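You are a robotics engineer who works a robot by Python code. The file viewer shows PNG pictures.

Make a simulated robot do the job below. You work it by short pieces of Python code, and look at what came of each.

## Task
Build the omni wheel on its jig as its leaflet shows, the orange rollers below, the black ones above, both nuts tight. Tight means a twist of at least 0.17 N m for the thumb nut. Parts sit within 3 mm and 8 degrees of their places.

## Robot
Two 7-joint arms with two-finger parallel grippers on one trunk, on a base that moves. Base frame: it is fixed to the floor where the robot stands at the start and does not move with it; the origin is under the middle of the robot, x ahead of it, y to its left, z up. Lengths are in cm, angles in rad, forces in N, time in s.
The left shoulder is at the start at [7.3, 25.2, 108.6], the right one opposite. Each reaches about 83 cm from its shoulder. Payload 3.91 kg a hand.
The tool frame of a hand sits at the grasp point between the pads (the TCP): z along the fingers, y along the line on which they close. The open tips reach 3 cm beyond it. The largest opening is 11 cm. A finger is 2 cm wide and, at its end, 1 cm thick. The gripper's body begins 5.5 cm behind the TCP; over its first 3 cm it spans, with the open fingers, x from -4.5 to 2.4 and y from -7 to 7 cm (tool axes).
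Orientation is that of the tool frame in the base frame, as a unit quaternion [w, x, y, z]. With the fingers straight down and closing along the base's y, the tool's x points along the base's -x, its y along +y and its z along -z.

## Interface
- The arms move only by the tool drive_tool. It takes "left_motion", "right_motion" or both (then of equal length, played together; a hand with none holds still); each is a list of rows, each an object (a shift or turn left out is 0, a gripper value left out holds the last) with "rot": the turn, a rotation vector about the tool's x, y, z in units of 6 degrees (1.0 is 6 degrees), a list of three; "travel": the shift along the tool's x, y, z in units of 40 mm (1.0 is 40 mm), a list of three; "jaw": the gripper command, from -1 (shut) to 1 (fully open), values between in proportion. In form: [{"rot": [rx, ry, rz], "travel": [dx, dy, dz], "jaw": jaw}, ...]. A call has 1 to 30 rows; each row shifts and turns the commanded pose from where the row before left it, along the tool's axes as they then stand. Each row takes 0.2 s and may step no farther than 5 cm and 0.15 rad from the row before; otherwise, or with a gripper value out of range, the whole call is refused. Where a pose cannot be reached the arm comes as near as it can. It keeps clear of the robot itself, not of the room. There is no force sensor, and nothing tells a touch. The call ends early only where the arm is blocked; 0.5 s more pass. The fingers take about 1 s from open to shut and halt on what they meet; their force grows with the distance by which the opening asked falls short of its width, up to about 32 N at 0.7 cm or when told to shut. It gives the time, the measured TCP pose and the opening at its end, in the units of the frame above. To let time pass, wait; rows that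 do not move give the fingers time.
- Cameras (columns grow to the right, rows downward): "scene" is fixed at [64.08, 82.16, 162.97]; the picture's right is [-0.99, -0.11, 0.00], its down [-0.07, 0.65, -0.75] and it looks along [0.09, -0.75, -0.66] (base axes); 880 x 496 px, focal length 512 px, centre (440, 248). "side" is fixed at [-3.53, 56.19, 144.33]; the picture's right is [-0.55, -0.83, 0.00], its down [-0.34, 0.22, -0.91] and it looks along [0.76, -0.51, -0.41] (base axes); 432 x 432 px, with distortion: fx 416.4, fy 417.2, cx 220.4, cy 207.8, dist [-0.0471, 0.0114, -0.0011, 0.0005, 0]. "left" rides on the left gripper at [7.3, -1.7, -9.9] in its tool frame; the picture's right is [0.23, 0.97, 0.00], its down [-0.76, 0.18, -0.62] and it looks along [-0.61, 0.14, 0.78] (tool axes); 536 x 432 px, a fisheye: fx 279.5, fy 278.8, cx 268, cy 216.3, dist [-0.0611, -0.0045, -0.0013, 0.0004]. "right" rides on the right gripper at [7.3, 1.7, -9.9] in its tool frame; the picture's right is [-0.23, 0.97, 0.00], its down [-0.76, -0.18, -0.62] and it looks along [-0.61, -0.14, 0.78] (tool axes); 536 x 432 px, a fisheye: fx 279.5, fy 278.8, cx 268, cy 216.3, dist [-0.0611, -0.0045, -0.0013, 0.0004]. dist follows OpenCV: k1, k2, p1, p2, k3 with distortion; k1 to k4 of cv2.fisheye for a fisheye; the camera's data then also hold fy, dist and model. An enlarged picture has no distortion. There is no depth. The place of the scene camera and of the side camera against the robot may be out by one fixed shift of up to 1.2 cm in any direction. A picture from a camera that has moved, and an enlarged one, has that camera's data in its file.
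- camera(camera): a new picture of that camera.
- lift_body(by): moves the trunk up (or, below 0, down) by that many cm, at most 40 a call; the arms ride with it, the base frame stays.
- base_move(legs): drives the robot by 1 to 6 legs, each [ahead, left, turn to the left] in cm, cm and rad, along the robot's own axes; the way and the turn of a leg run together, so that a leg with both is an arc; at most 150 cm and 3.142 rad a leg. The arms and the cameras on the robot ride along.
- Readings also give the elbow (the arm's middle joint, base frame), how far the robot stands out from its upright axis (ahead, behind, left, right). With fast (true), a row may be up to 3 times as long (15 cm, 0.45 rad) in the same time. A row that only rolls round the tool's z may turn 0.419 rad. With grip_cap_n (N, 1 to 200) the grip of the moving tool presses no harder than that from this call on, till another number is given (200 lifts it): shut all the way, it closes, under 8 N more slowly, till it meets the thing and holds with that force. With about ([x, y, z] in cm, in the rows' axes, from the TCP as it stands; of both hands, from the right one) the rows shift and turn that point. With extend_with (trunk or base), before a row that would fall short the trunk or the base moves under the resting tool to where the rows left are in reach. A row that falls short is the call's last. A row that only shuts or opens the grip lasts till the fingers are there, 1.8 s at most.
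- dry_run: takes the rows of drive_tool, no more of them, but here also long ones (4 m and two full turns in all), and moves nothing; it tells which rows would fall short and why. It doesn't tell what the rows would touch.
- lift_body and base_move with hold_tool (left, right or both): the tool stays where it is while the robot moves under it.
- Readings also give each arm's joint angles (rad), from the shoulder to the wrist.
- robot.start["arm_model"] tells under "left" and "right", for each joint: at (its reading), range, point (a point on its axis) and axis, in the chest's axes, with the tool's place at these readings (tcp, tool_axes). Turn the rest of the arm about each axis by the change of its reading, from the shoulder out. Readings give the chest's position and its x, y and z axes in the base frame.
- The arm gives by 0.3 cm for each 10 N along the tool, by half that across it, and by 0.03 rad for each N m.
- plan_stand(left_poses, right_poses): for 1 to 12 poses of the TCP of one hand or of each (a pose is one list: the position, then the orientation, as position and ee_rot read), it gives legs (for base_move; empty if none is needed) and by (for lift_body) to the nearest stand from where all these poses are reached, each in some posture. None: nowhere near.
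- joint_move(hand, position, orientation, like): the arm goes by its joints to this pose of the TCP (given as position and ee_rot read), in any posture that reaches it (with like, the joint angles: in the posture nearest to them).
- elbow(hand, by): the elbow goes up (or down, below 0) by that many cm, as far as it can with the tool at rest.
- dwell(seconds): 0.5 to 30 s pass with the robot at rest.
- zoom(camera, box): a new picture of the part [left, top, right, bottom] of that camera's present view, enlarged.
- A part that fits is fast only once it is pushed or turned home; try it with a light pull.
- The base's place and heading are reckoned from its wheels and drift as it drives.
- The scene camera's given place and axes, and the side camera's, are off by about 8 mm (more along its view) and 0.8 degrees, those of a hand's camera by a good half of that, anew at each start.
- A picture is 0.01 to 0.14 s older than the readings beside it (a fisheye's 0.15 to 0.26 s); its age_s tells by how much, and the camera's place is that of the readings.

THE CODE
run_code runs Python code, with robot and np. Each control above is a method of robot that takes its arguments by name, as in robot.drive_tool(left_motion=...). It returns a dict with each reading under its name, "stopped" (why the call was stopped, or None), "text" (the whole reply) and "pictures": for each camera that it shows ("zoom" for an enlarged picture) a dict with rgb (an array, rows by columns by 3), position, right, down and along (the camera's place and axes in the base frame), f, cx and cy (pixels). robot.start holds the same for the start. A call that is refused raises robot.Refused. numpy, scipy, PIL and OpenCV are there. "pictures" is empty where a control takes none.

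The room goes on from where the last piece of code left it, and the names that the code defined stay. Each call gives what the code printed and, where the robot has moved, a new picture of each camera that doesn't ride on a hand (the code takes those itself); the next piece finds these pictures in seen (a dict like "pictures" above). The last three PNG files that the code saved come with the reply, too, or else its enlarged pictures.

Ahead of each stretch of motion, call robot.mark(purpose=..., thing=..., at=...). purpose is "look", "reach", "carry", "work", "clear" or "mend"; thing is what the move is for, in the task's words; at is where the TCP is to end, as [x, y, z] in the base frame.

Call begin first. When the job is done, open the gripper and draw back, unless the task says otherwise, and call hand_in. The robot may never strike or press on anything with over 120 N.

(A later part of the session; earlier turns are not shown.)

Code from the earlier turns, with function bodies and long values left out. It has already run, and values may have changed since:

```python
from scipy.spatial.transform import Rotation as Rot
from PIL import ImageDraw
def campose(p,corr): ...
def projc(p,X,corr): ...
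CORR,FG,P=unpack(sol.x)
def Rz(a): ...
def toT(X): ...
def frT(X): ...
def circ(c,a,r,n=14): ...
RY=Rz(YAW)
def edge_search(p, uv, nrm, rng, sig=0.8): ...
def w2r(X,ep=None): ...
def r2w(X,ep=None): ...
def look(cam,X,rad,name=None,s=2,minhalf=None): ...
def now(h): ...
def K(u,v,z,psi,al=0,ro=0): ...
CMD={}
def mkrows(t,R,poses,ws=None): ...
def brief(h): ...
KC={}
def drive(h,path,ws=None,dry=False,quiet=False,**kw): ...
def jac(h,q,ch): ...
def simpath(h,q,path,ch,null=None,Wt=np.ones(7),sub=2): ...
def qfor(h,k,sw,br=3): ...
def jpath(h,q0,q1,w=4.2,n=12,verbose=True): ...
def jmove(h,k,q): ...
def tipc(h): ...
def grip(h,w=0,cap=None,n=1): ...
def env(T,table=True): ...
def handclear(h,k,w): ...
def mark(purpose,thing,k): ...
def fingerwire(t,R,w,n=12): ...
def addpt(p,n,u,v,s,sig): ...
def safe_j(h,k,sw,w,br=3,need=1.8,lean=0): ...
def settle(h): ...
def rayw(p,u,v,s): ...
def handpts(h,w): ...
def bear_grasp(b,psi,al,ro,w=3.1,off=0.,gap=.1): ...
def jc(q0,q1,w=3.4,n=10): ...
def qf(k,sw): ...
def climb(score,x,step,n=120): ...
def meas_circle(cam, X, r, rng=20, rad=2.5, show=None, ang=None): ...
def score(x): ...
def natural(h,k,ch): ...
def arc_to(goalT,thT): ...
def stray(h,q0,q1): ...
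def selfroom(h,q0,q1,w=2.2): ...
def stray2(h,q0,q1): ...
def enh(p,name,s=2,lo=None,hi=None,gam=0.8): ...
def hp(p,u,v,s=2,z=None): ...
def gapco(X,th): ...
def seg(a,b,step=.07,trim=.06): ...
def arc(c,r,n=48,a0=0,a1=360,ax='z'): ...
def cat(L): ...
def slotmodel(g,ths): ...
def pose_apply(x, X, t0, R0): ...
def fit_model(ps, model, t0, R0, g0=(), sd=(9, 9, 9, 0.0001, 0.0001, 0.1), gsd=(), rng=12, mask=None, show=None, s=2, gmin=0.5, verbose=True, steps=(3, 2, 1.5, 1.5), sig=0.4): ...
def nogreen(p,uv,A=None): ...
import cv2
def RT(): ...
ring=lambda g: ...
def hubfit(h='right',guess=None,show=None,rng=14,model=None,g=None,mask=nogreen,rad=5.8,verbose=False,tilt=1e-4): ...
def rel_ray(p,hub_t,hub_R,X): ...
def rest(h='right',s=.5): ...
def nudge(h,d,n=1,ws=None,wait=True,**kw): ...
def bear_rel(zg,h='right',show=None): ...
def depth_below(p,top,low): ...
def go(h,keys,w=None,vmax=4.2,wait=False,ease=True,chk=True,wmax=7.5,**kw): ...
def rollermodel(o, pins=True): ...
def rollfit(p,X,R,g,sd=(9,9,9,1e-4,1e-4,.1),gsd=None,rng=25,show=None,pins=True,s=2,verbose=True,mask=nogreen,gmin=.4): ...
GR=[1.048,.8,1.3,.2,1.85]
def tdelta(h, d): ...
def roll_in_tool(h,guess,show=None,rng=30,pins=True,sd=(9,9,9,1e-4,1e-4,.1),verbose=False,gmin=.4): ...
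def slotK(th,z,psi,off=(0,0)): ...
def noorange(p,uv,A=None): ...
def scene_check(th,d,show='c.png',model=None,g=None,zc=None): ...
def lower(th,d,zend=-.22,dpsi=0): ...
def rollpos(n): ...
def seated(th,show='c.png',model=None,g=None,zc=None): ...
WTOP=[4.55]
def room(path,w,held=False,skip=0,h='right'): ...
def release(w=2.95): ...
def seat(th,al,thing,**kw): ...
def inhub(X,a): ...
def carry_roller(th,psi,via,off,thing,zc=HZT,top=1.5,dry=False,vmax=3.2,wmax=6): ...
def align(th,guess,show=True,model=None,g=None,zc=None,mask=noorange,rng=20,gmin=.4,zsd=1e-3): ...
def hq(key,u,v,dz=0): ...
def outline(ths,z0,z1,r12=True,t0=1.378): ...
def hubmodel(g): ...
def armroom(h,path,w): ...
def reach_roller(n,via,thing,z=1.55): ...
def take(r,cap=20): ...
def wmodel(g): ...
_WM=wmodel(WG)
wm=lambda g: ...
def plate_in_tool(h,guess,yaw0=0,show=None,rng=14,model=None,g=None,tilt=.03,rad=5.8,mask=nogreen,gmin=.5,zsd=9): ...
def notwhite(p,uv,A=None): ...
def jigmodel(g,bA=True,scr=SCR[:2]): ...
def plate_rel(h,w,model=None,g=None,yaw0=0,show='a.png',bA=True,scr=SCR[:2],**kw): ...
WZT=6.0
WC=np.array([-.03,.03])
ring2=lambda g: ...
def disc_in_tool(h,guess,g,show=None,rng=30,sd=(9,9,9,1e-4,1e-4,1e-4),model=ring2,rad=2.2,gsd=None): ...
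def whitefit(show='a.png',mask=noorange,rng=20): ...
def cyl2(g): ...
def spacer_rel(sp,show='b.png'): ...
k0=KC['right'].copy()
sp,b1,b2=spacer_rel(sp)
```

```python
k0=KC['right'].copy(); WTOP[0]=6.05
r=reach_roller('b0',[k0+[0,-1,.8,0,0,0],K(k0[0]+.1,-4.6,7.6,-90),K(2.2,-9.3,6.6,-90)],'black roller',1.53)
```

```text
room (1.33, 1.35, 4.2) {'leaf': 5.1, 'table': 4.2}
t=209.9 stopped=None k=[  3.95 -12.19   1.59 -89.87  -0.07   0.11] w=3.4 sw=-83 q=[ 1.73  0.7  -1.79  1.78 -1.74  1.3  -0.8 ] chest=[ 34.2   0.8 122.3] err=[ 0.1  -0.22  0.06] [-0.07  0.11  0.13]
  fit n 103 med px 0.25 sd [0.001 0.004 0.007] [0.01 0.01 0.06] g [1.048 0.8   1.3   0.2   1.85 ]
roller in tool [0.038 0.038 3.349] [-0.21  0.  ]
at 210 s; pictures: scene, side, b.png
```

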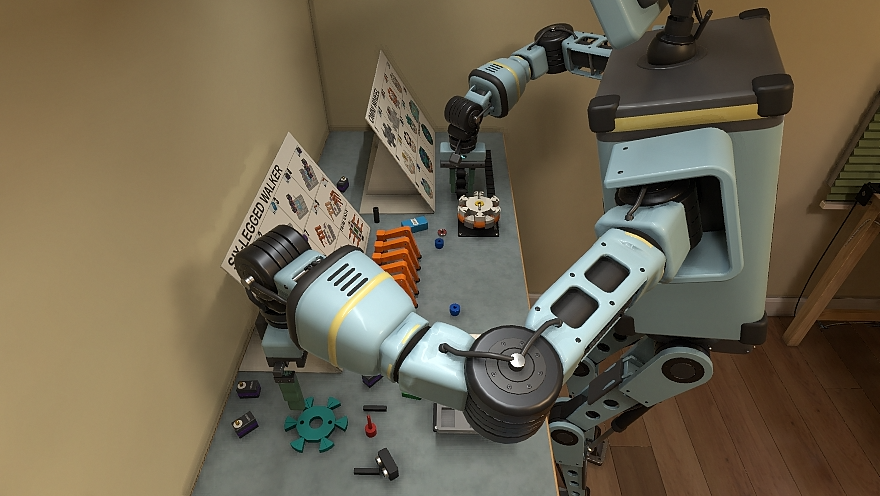

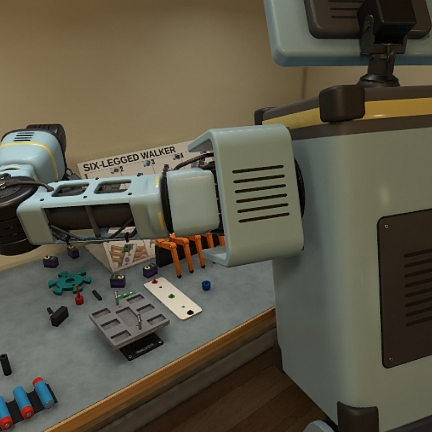

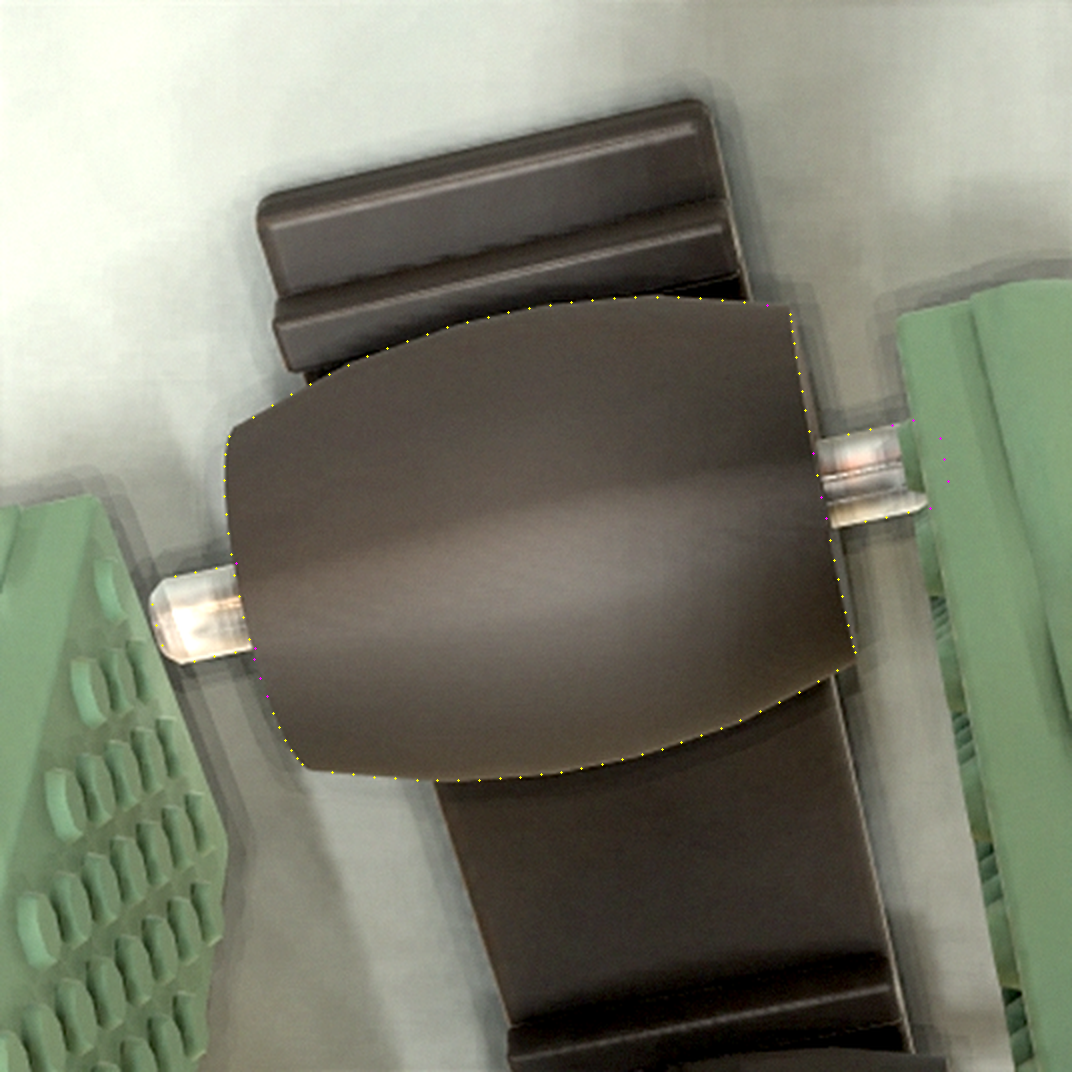

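```python
HC=WC.copy(); Q90=Rz(np.pi/2); _WM90=(_WM[0]@Q90.T,_WM[1]@Q90.T); wm90=lambda g:_WM90
PLACED=[]
_RC=np.vstack([circ(np.array([y,0,0]),np.array([1.,0,0]),r,16) for y,r in((-1.3,.8),(-.65,.99),(0,1.05),(.65,.99),(1.3,.8))])
def geomask(t,R,extra=(),dil=5):
    def m(p,uv,A=None):
        H,W=p['rgb'].shape[:2]; a=np.zeros((H,W),np.uint8)
        L=[(_RC@Rz(np.pi/2).T+[4.3,0,-.28])@(R@Rz(np.radians(th))).T+t for th in PLACED]+list(extra)
        for X in L: cv2.fillConvexPoly(a,cv2.convexHull(projc(p,X,CORR).astype(np.int32)),1)
        a=cv2.dilate(a,np.ones((2*dil+1,2*dil+1),np.uint8))>0
        return ~a[np.clip(uv[:,1].astype(int),0,H-1),np.clip(uv[:,0].astype(int),0,W-1)]&nogreen(p,uv)
    return m
def align(th,guess,show=True,**kw):
    r=roll_in_tool('right',guess,pins=False,show='b.png' if show else None,rng=10,verbose=True,gmin=.25,sd=(9,9,1e-3,.03,.03,.02)); held=[_RC@r[3].T+r[2]]
    X=w2r(frT([*HC,WZT]))+(now('right')[0]-CMD['right'][0])*np.array([.8,.8,0]); p=look('right',X,5.8)
    t,R,_=fit_model(p,wm90,X,RT(),[0],sd=(9,9,9,1e-4,1e-4,.1),gsd=[1e-4],rng=20,mask=geomask(X,RT(),held,8),steps=(4,3,2),verbose=False)
    t,R,_=fit_model(p,wm90,t,R,[0],sd=(9,9,9,1e-4,1e-4,.1),gsd=[1e-4],rng=0,mask=geomask(t,R,held,3),steps=(3,2,1.5,1.5),show='a.png' if show else None)
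    Q=R@Rz(np.radians(th)); d=(r[2]-t)@Q-[4.3,0,0]; ax=Q.T@r[3][:,0]; ax*=np.sign(ax[1]); yaw=np.degrees(np.arctan2(-ax[0],ax[1]))
    tt,RR=p['tool']['right']; ty=Q.T@RR[:,1]; ty*=np.sign(ty[1]); tyaw=np.degrees(np.arctan2(-ty[0],ty[1]))
    print('roller in tool',r[0].round(3),r[1].round(2),'| rel slot (radial, axial, up)',d.round(3),'yaw',round(yaw,2),'tool yaw',round(tyaw,2),'| plate',toT(r2w(t)).round(2))
    return d,yaw,tyaw,r[0]
def seated(show='c.png'):
    C0=frT([*HC,WZT]); zs=look('scene',C0+[0,0,-.3],5)
    ts,Rs,_=fit_model(zs,wm90,C0,RY,[0],sd=(9,9,1e-4,1e-4,1e-4,.1),gsd=[1e-4],rng=6,mask=geomask(C0,RY,(),3),verbose=False); L=[]
    print('plate',toT(ts).round(3),np.degrees(Rot.from_matrix(RY.T@Rs).as_rotvec())[2].round(2))
    for t_ in PLACED:
        Q=Rs@Rz(np.radians(t_)); X=ts+Q@[4.3,0,-.28]; Rr=Q@Rz(np.pi/2); o=(campose(zs,CORR)[0]-X)@Rr
        L.append(rollermodel(o,False)(GR)[0]@Rr.T+X)
    im=enh(zs,None,1.4); d=ImageDraw.Draw(im)
    for u,v in projc(zs,np.vstack(L)[::2],CORR)*1.4: d.ellipse([u-.8,v-.8,u+.8,v+.8],fill=(0,255,255))
    im.save(show)
g=take(r)
carry_roller(60,-120,[K(4.2,-10.5,6.6,-95),K(4.5,-6,8.4,-102),K(4.3,.5,8.7,-113),K(2.8,3.7,8.9,-119)],g[:2],'black roller',zc=WZT)
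al=align(60,g)
```

```text
t=210.7 stopped=None k=[  3.96 -12.2    1.59 -89.87  -0.07   0.11] w=2.51 sw=-83 q=[ 1.73  0.7  -1.79  1.78 -1.74  1.3  -0.8 ] chest=[ 34.2   0.8 122.3] err=[ 0.11 -0.22  0.06] [-0.07  0.11  0.13]
rows 9 room studs/wheel/other (0.97, 1.13, 4.78) margin 0.56 arm 9
t=213.4 stopped=None k=[   2.1     3.56    7.42 -119.97    0.05   -0.07] w=2.51 sw=-86 q=[ 1.82  0.39 -1.73  1.93 -1.68  1.42  0.16] chest=[ 34.4   0.8 122.3] err=[-0.01 -0.17 -0.03] [ 0.01 -0.08  0.03]
  fit n 65 med px 0.27 sd [0.003 0.001 0.001] [1.58 0.74 0.17] g [1.048 0.8   1.3   0.2   1.85 ]
  fit n 307 med px 0.19 sd [0.001 0.002 0.003] [0.01 0.01 0.02] g [0.]
roller in tool [ 0.033 -0.012  3.368] [-0.16  1.09] | rel slot (radial, axial, up) [0.252 0.127 1.013] yaw 0.11 tool yaw 0.27 | plate [-0.12 -0.39  6.05]
at 213 s; pictures: scene, side, b.png, a.png
```

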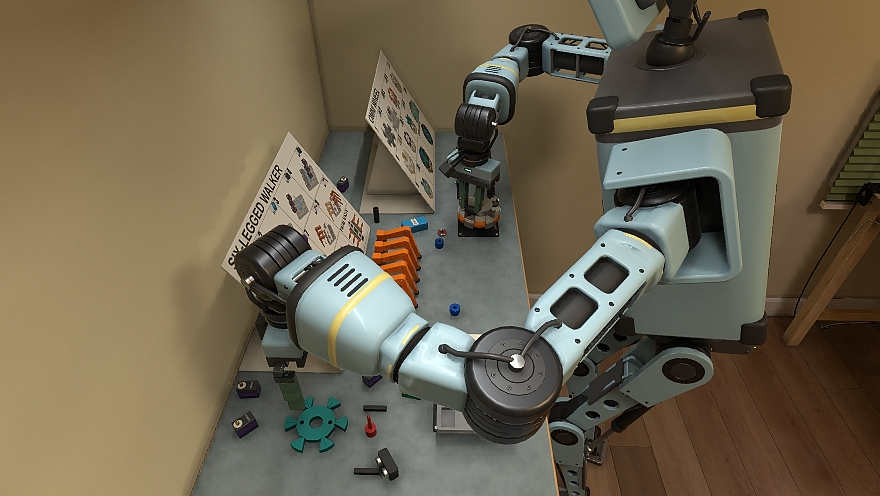

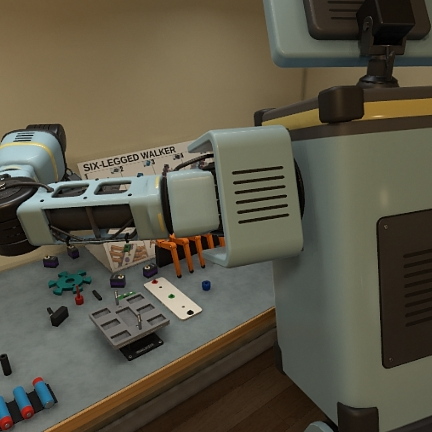

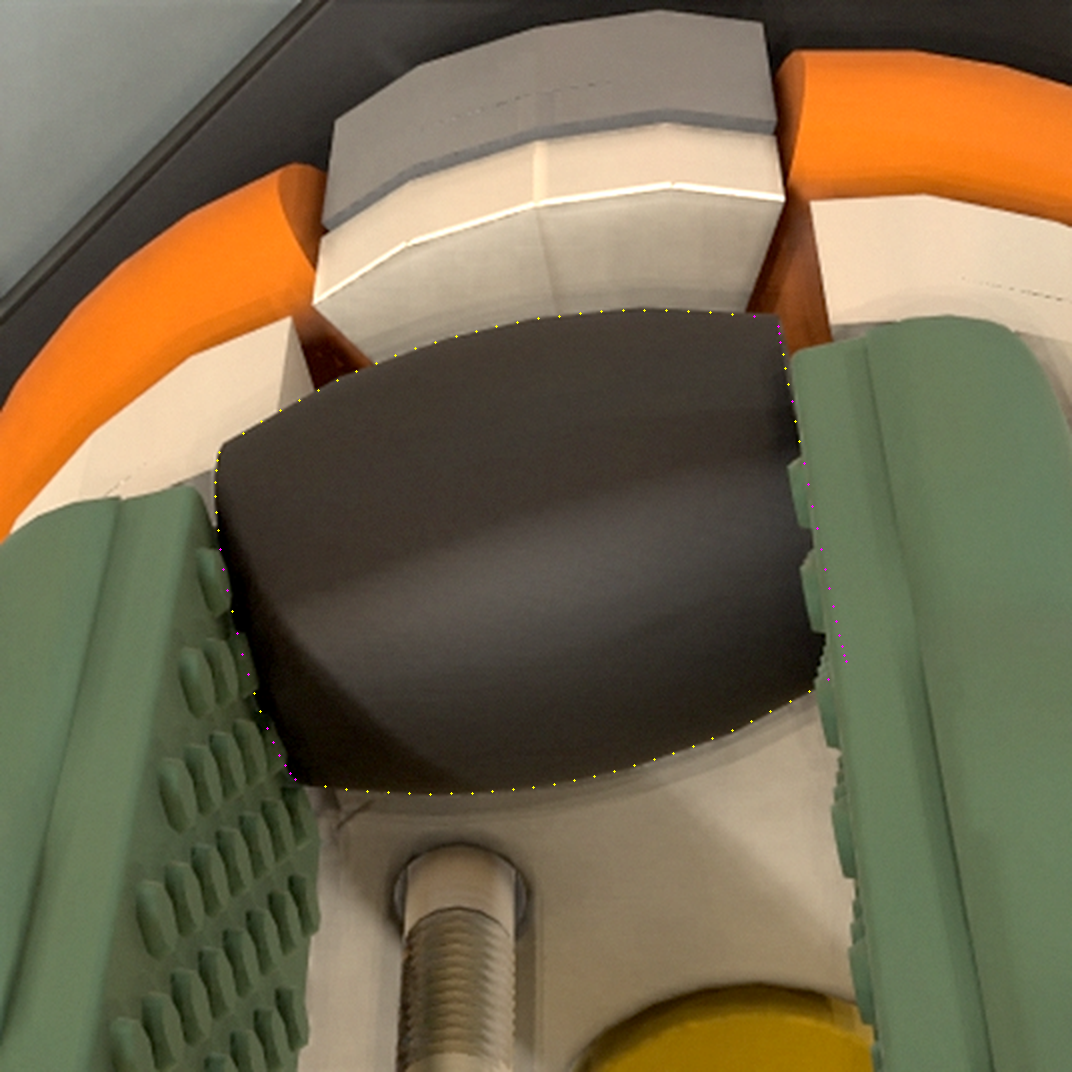

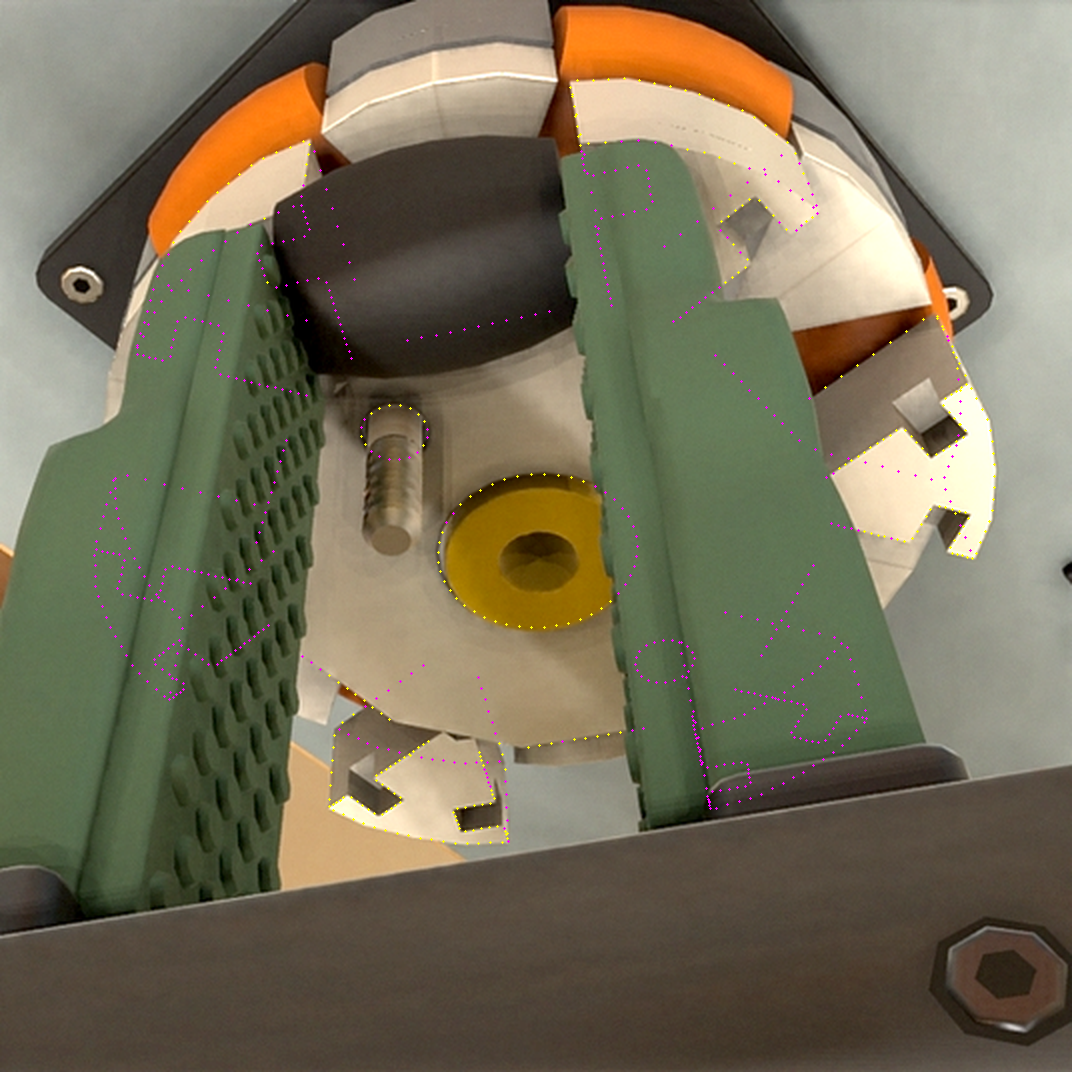

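```python
def lower(th,d,zend=-.22,dpsi=0):
    e=Rz(np.radians(th)); c=-(e@np.array([d[0],d[1],0])); k0=KC['right'].copy(); dz=zend-d[2]; z1=min(-.02,1.0-d[2])
    zz=[z1]+([z1-.06] if np.hypot(*c[:2])>.13 else [])+[dz*.42,dz*.76,dz]
    drive('right',np.array([k0+[c[0],c[1],z,dpsi,0,0] for z in zz]),quiet=True); rest(); brief('right')
a2=seat(60,al,'black roller',show=True)
assert a2[0][2]<-.08
PLACED.append(60); WTOP[0]=6.8
mark('clear','black roller',KC['right']+[0,0,1.8,0,0,0]); release(); k0=KC['right'].copy()
r=reach_roller('b1',[k0+[.05,.1,1.9,0,0,0],K(3.6,2.2,8.8,-116),K(4.3,-5,8.2,-104),K(4.1,-12,6.4,-94)],'black roller',1.52); seated()
```

```text
t=215.2 stopped=None k=[   2.15    3.23    6.25 -119.95    0.13   -0.12] w=2.51 sw=-86 q=[ 1.8   0.4  -1.74  1.93 -1.7   1.41  0.15] chest=[ 34.4   0.8 122.3] err=[ 0.05 -0.22  0.05] [ 0.05 -0.17  0.05]
  fit n 58 med px 0.31 sd [0.002 0.001 0.001] [1.58 0.74 0.19] g [1.048 0.8   1.3   0.2   1.85 ]
  fit n 270 med px 0.21 sd [0.001 0.002 0.003] [0.01 0.01 0.02] g [0.]
roller in tool [ 0.033 -0.011  3.368] [-0.11  1.03] | rel slot (radial, axial, up) [-0.036 -0.056 -0.137] yaw 0.47 tool yaw 0.58 | plate [ 0.07 -0.38  5.94]
t=216.2 stopped=None k=[   2.14    3.23    6.24 -119.95    0.13   -0.12] w=2.9 sw=-86 q=[ 1.8   0.4  -1.74  1.93 -1.7   1.41  0.15] chest=[ 34.4   0.8 122.3] err=[ 0.04 -0.23  0.04] [ 0.05 -0.17  0.05]
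room (0.46, 1.2, 4.31) {'leaf': 5.2, 'table': 4.2}
t=218.7 stopped=None k=[  3.82 -16.54   1.65 -90.14  -0.04  -0.06] w=3.41 sw=-82 q=[ 1.75  0.78 -1.79  1.74 -1.72  1.28 -0.92] chest=[ 34.3   0.8 122.4] err=[-0.03 -0.1   0.13] [-0.04 -0.06 -0.14]
  fit n 101 med px 0.25 sd [0.001 0.004 0.007] [0.01 0.01 0.07] g [1.048 0.8   1.3   0.2   1.85 ]
roller in tool [-0.16   0.135  3.44 ] [ 0.1 -0. ]
plate [-0.037 -0.123  6.   ] -0.47
at 219 s; pictures: scene, side, a.png, b.png, c.png
```

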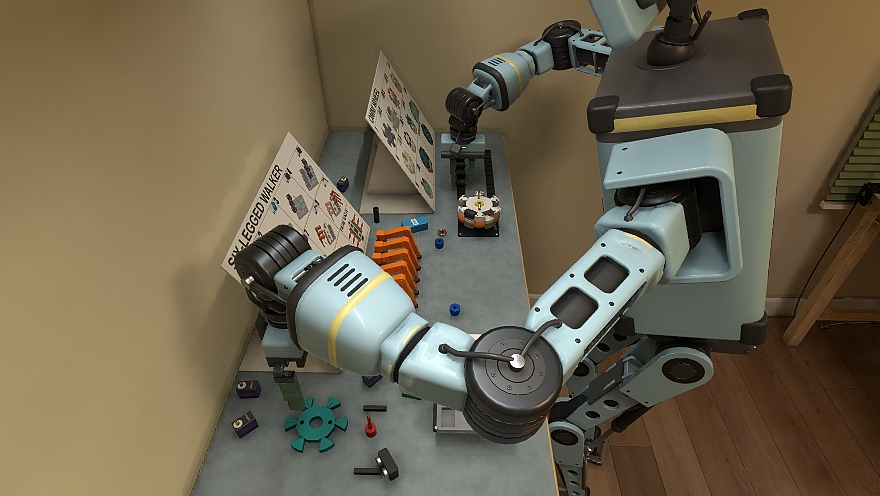

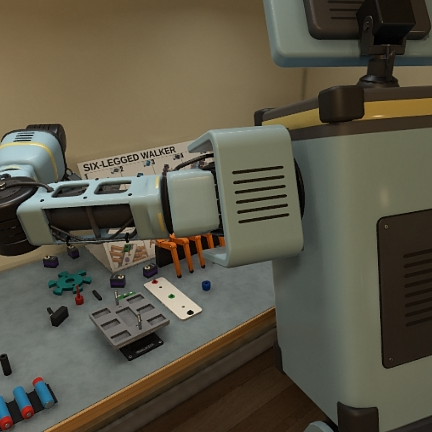

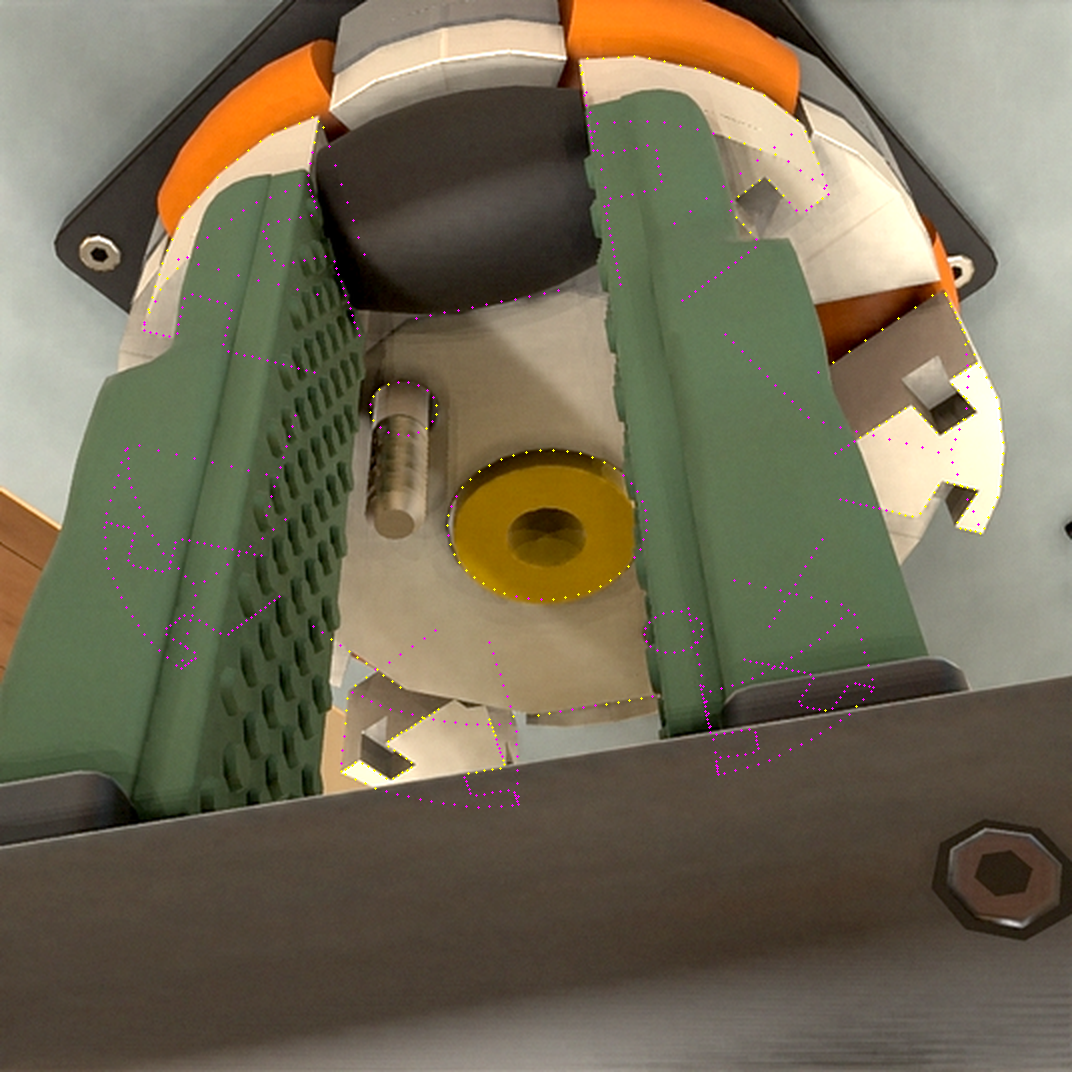

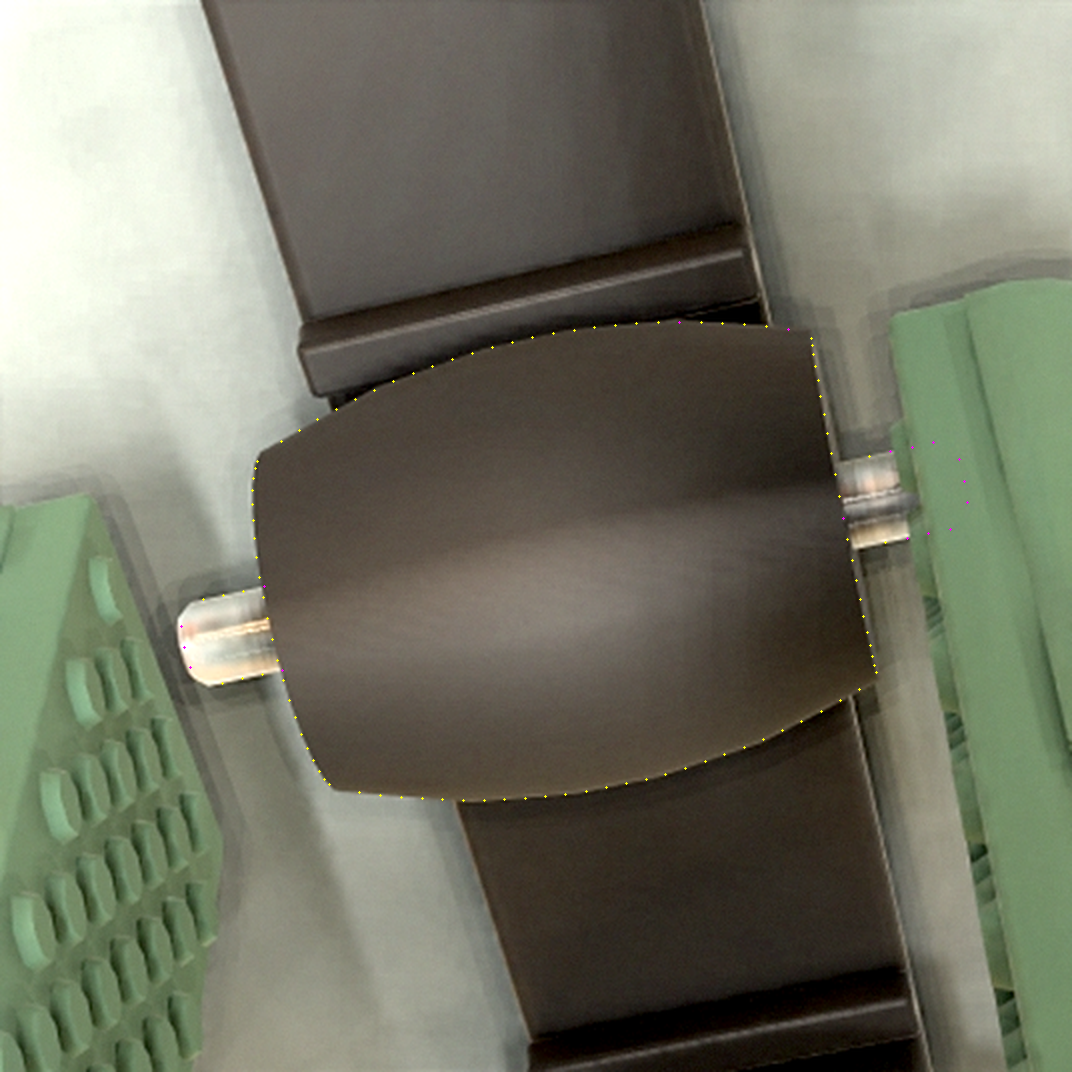

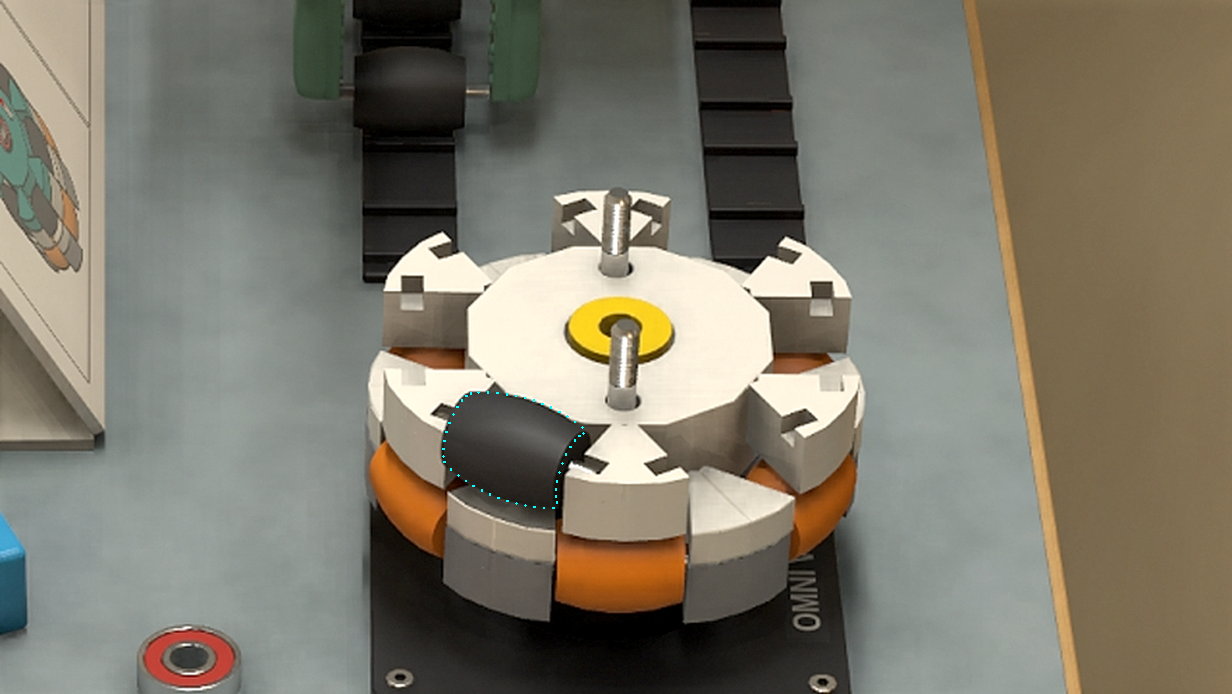

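```python
HC=np.array([-.04,-.1])
def take(r,cap=20):
    dz=r[0][2]-3.31; g=r[0].copy()
    if abs(dz)>.06 or abs(g[1])>.12: 
        d=tdelta('right',[g[0]*.7,g[1],dz]); drive('right',np.array([KC['right']+np.r_[d,0,0,0]]),quiet=True); g=np.array([g[0]*.3,0,3.31])
    grip('right',0,cap=cap); return g*[1,0,1]+[-.01,0,.02]
g=take(r)
carry_roller(120,-60,[K(3.0,-13.3,7.2,-86),K(.7,-6,10.2,-76),K(-1.4,1.2,10.5,-65),K(-2.3,3.9,9.4,-60.5)],g[:2],'black roller',zc=WZT)
rr=roll_in_tool('right',g,pins=False,rng=15,sd=(9,9,.3,.03,.03,.02),gmin=.25); print('free fit',rr[0].round(3))
al=align(120,g)
```

```text
t=219.9 stopped=None k=[  3.99 -16.64   1.52 -90.18  -0.04  -0.05] w=2.49 sw=-82 q=[ 1.74  0.78 -1.79  1.74 -1.72  1.28 -0.92] chest=[ 34.3   0.8 122.4] err=[ 0.01 -0.08  0.13] [-0.04 -0.05 -0.18]
rows 11 room studs/wheel/other (0.89, 2.02, 4.71) margin 0.4 arm 9
t=223.0 stopped=None k=[ -2.07   3.55   7.39 -59.79  -0.    -0.04] w=2.49 sw=-85 q=[ 1.84  0.44 -1.76  2.09 -1.7   1.41 -0.78] chest=[ 34.4   0.8 122.4] err=[ 0.15 -0.12 -0.06] [ 0.02 -0.04  0.21]
free fit [-0.07  -0.006  3.376]
  fit n 55 med px 0.27 sd [0.002 0.002 0.001] [0.59 0.64 0.29] g [1.048 0.8   1.3   0.2   1.85 ]
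  fit n 279 med px 0.26 sd [0.002 0.002 0.003] [0.01 0.01 0.02] g [0.]
roller in tool [-0.045  0.003  3.33 ] [0.1  0.74] | rel slot (radial, axial, up) [ 0.057 -0.145  1.053] yaw 0.61 tool yaw 0.51 | plate [-0.05 -0.4   5.98]
at 223 s; pictures: scene, side, b.png, a.png
```

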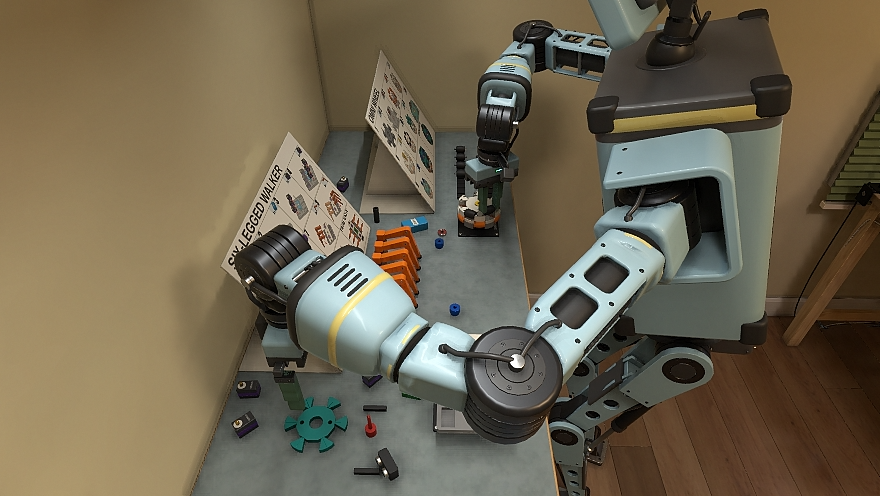

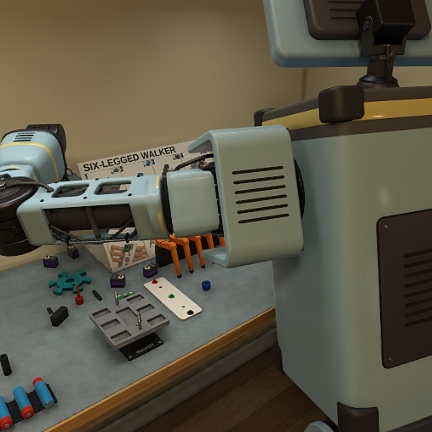

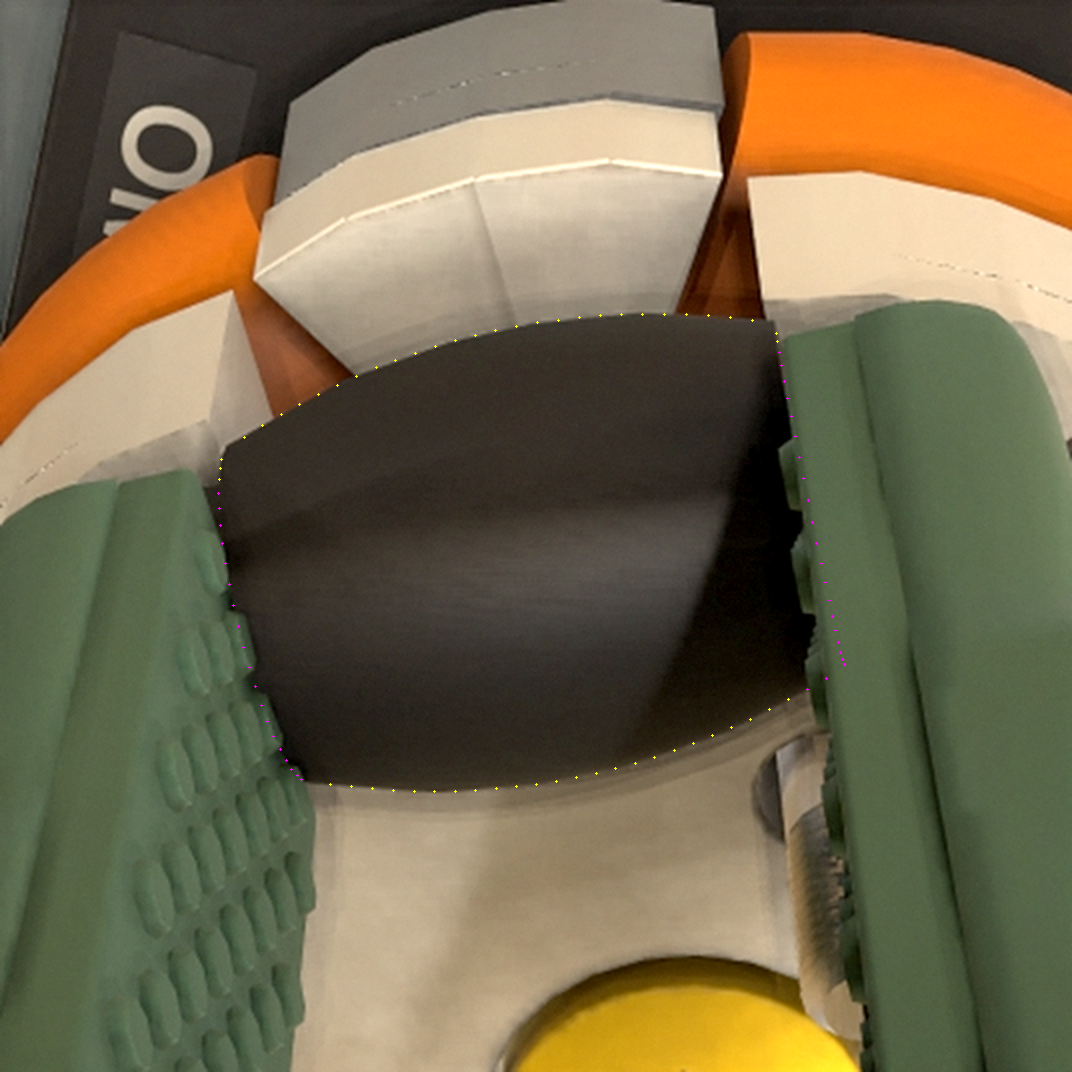

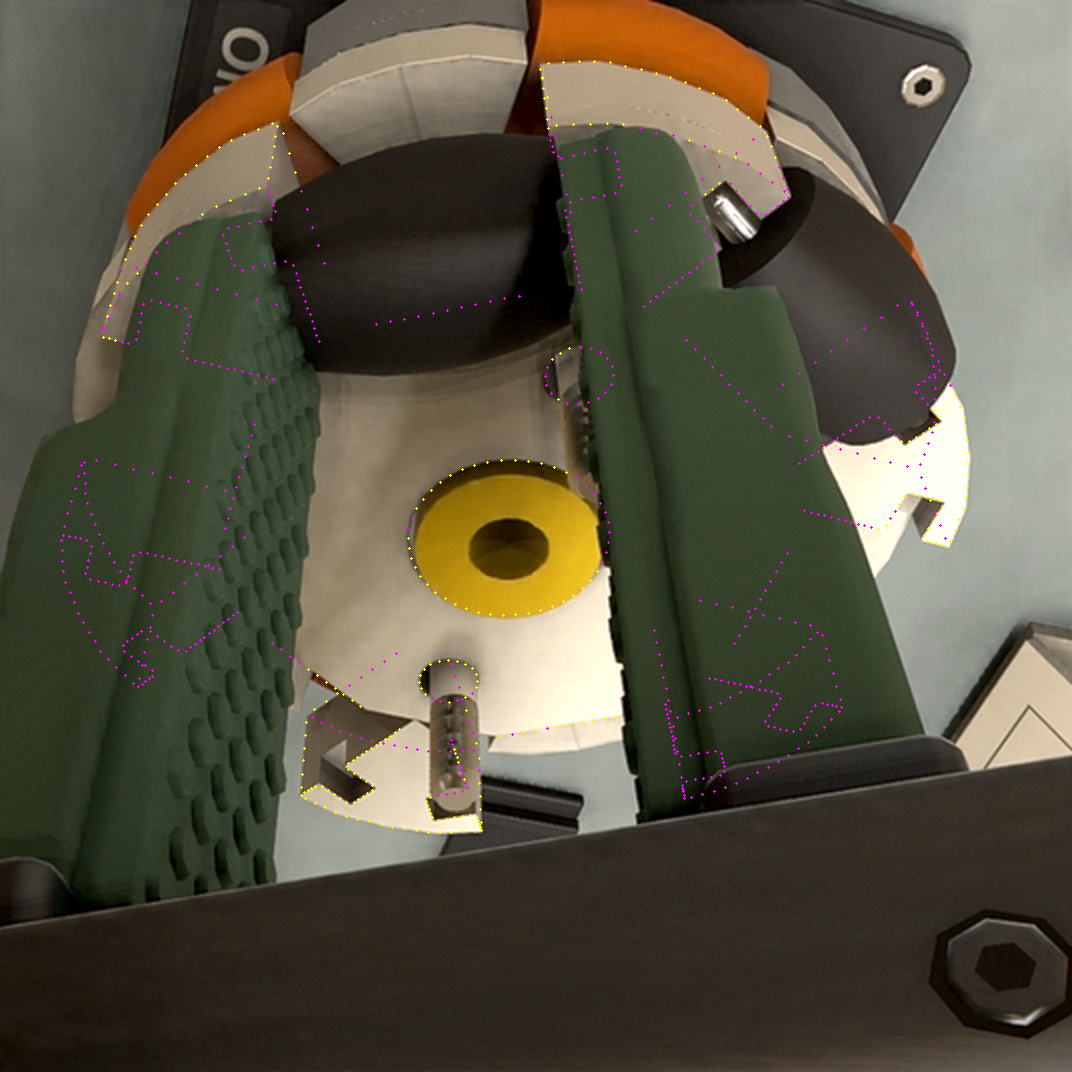

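```python
a2=seat(120,al,'black roller',show=False)
assert a2[0][2]<-.08
PLACED.append(120)
mark('clear','black roller',KC['right']+[0,0,1.8,0,0,0]); release(); k0=KC['right'].copy()
r=reach_roller('b2',[k0+[0,0,2.2,0,0,0],K(-1.4,1.6,9.4,-63),K(.8,-6,9.0,-72),K(3.2,-16,6.4,-85)],'black roller',1.47); seated()
```

```text
t=224.8 stopped=None k=[ -2.21   3.4    6.2  -59.78   0.01  -0.02] w=2.49 sw=-85 q=[ 1.81  0.45 -1.78  2.09 -1.73  1.4  -0.78] chest=[ 34.4   0.8 122.4] err=[ 0.11 -0.15  0.04] [ 0.02 -0.01  0.22]
  fit n 53 med px 0.36 sd [0.002 0.002 0.001] [1.2  1.03 0.27] g [1.048 0.8   1.3   0.2   1.85 ]
  fit n 226 med px 0.28 sd [0.002 0.002 0.004] [0.01 0.01 0.02] g [0.]
roller in tool [-0.048  0.004  3.33 ] [-0.11  0.59] | rel slot (radial, axial, up) [ 0.016  0.019 -0.12 ] yaw 0.13 tool yaw 0.24 | plate [-0.03 -0.38  5.97]
t=225.6 stopped=None k=[ -2.21   3.39   6.2  -59.78   0.01  -0.02] w=2.91 sw=-85 q=[ 1.82  0.45 -1.78  2.09 -1.73  1.4  -0.78] chest=[ 34.4   0.8 122.4] err=[ 0.11 -0.16  0.04] [ 0.02 -0.01  0.22]
room (0.39, 2.22, 4.41) {'leaf': 5.3, 'table': 4.2}
t=228.5 stopped=None k=[  3.79 -21.27   1.7  -89.95   0.13   0.07] w=3.4 sw=-80 q=[ 1.76  0.84 -1.8   1.68 -1.68  1.27 -1.06] chest=[ 34.4   0.8 122.3] err=[-0.05 -0.2   0.23] [0.13 0.07 0.05]
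  fit n 33 med px 0.26 sd [0.001 0.008 0.014] [0.01 0.01 0.11] g [1.048 0.8   1.3   0.2   1.85 ]
roller in tool [0.032 0.278 3.498] [-0.39 -0.  ]
plate [-0.047 -0.128  6.   ] -0.19
at 229 s; pictures: scene, side, b.png, c.png
```

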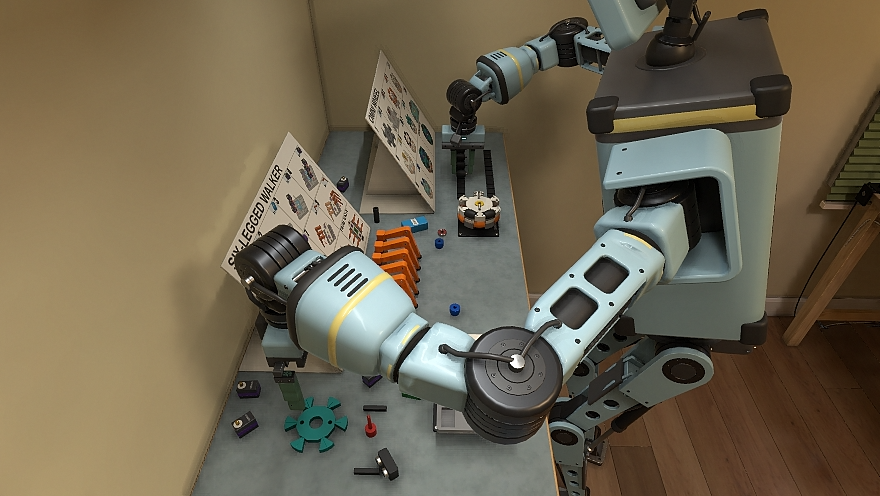

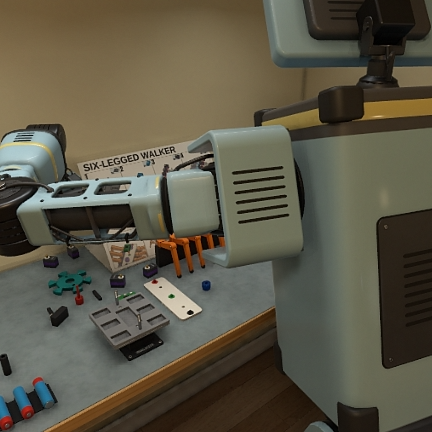

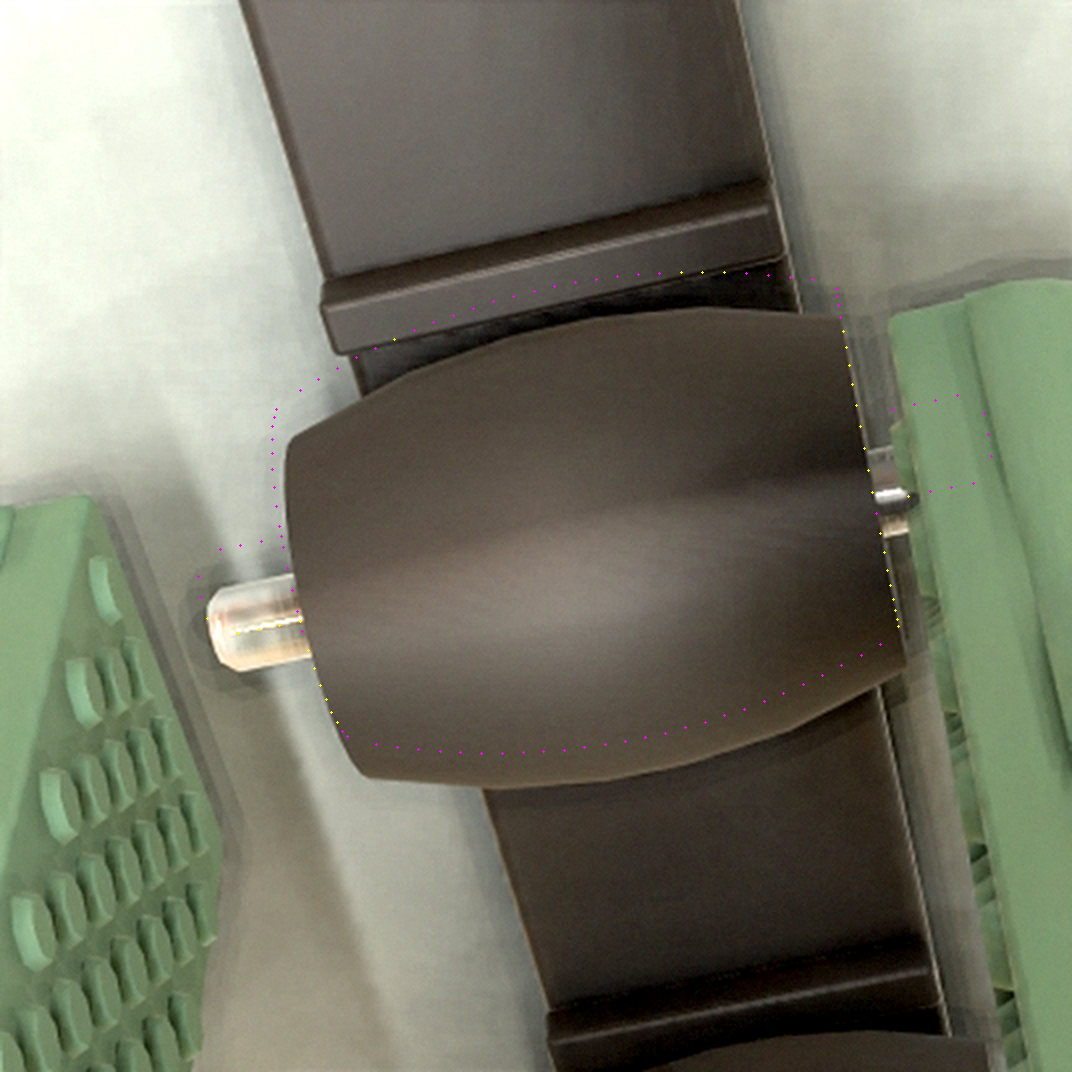

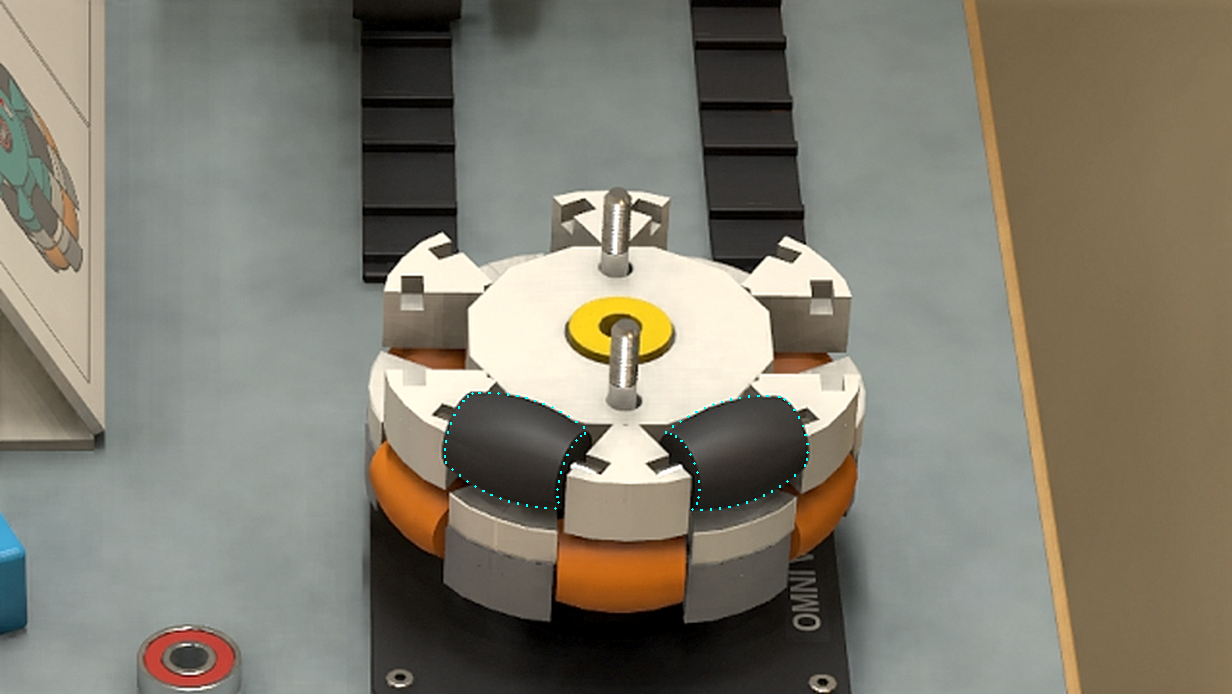

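```python
def rollpick(show='b.png',h='right'):
    best=None
    for gz in([0,0,3.3],[-.15,.2,3.4],[.1,-.2,3.3],[-.2,-.15,3.3],[.1,.2,3.4]):
        r=roll_in_tool(h,gz,gmin=.25); p=look(h,r[2],2.4); o=(campose(p,CORR)[0]-r[2])@r[3]; A,D=rollermodel(o)(GR); A=A@r[3].T+r[2]; uv=projc(p,A,CORR); tg=projc(p,A+.01*D@r[3].T,CORR)-uv
        nr=np.stack([tg[:,1],-tg[:,0]],1); nr/=np.linalg.norm(nr,axis=1)[:,None]; t,g_=edge_search(p,uv,nr,3); sc=np.mean((np.abs(t[g_.argmax(1)])<=1)&(g_.max(1)>.25))
        if best is None or sc>best[0]: best=(sc,r)
        if sc>.75: break
    r=roll_in_tool(h,best[1][0],show=show,rng=3,gmin=.25,verbose=True); print('score',round(best[0],2),'roller in tool',r[0].round(3),r[1].round(2)); return r
r=rollpick()
```

```text
fit n 104 med px 0.29 sd [0.001 0.004 0.007] [0.01 0.01 0.07] g [1.048 0.8   1.3   0.2   1.85 ]
score 0.86 roller in tool [-0.153  0.277  3.495] [-0.11 -0.  ]
at 229 s; pictures: b.png
```

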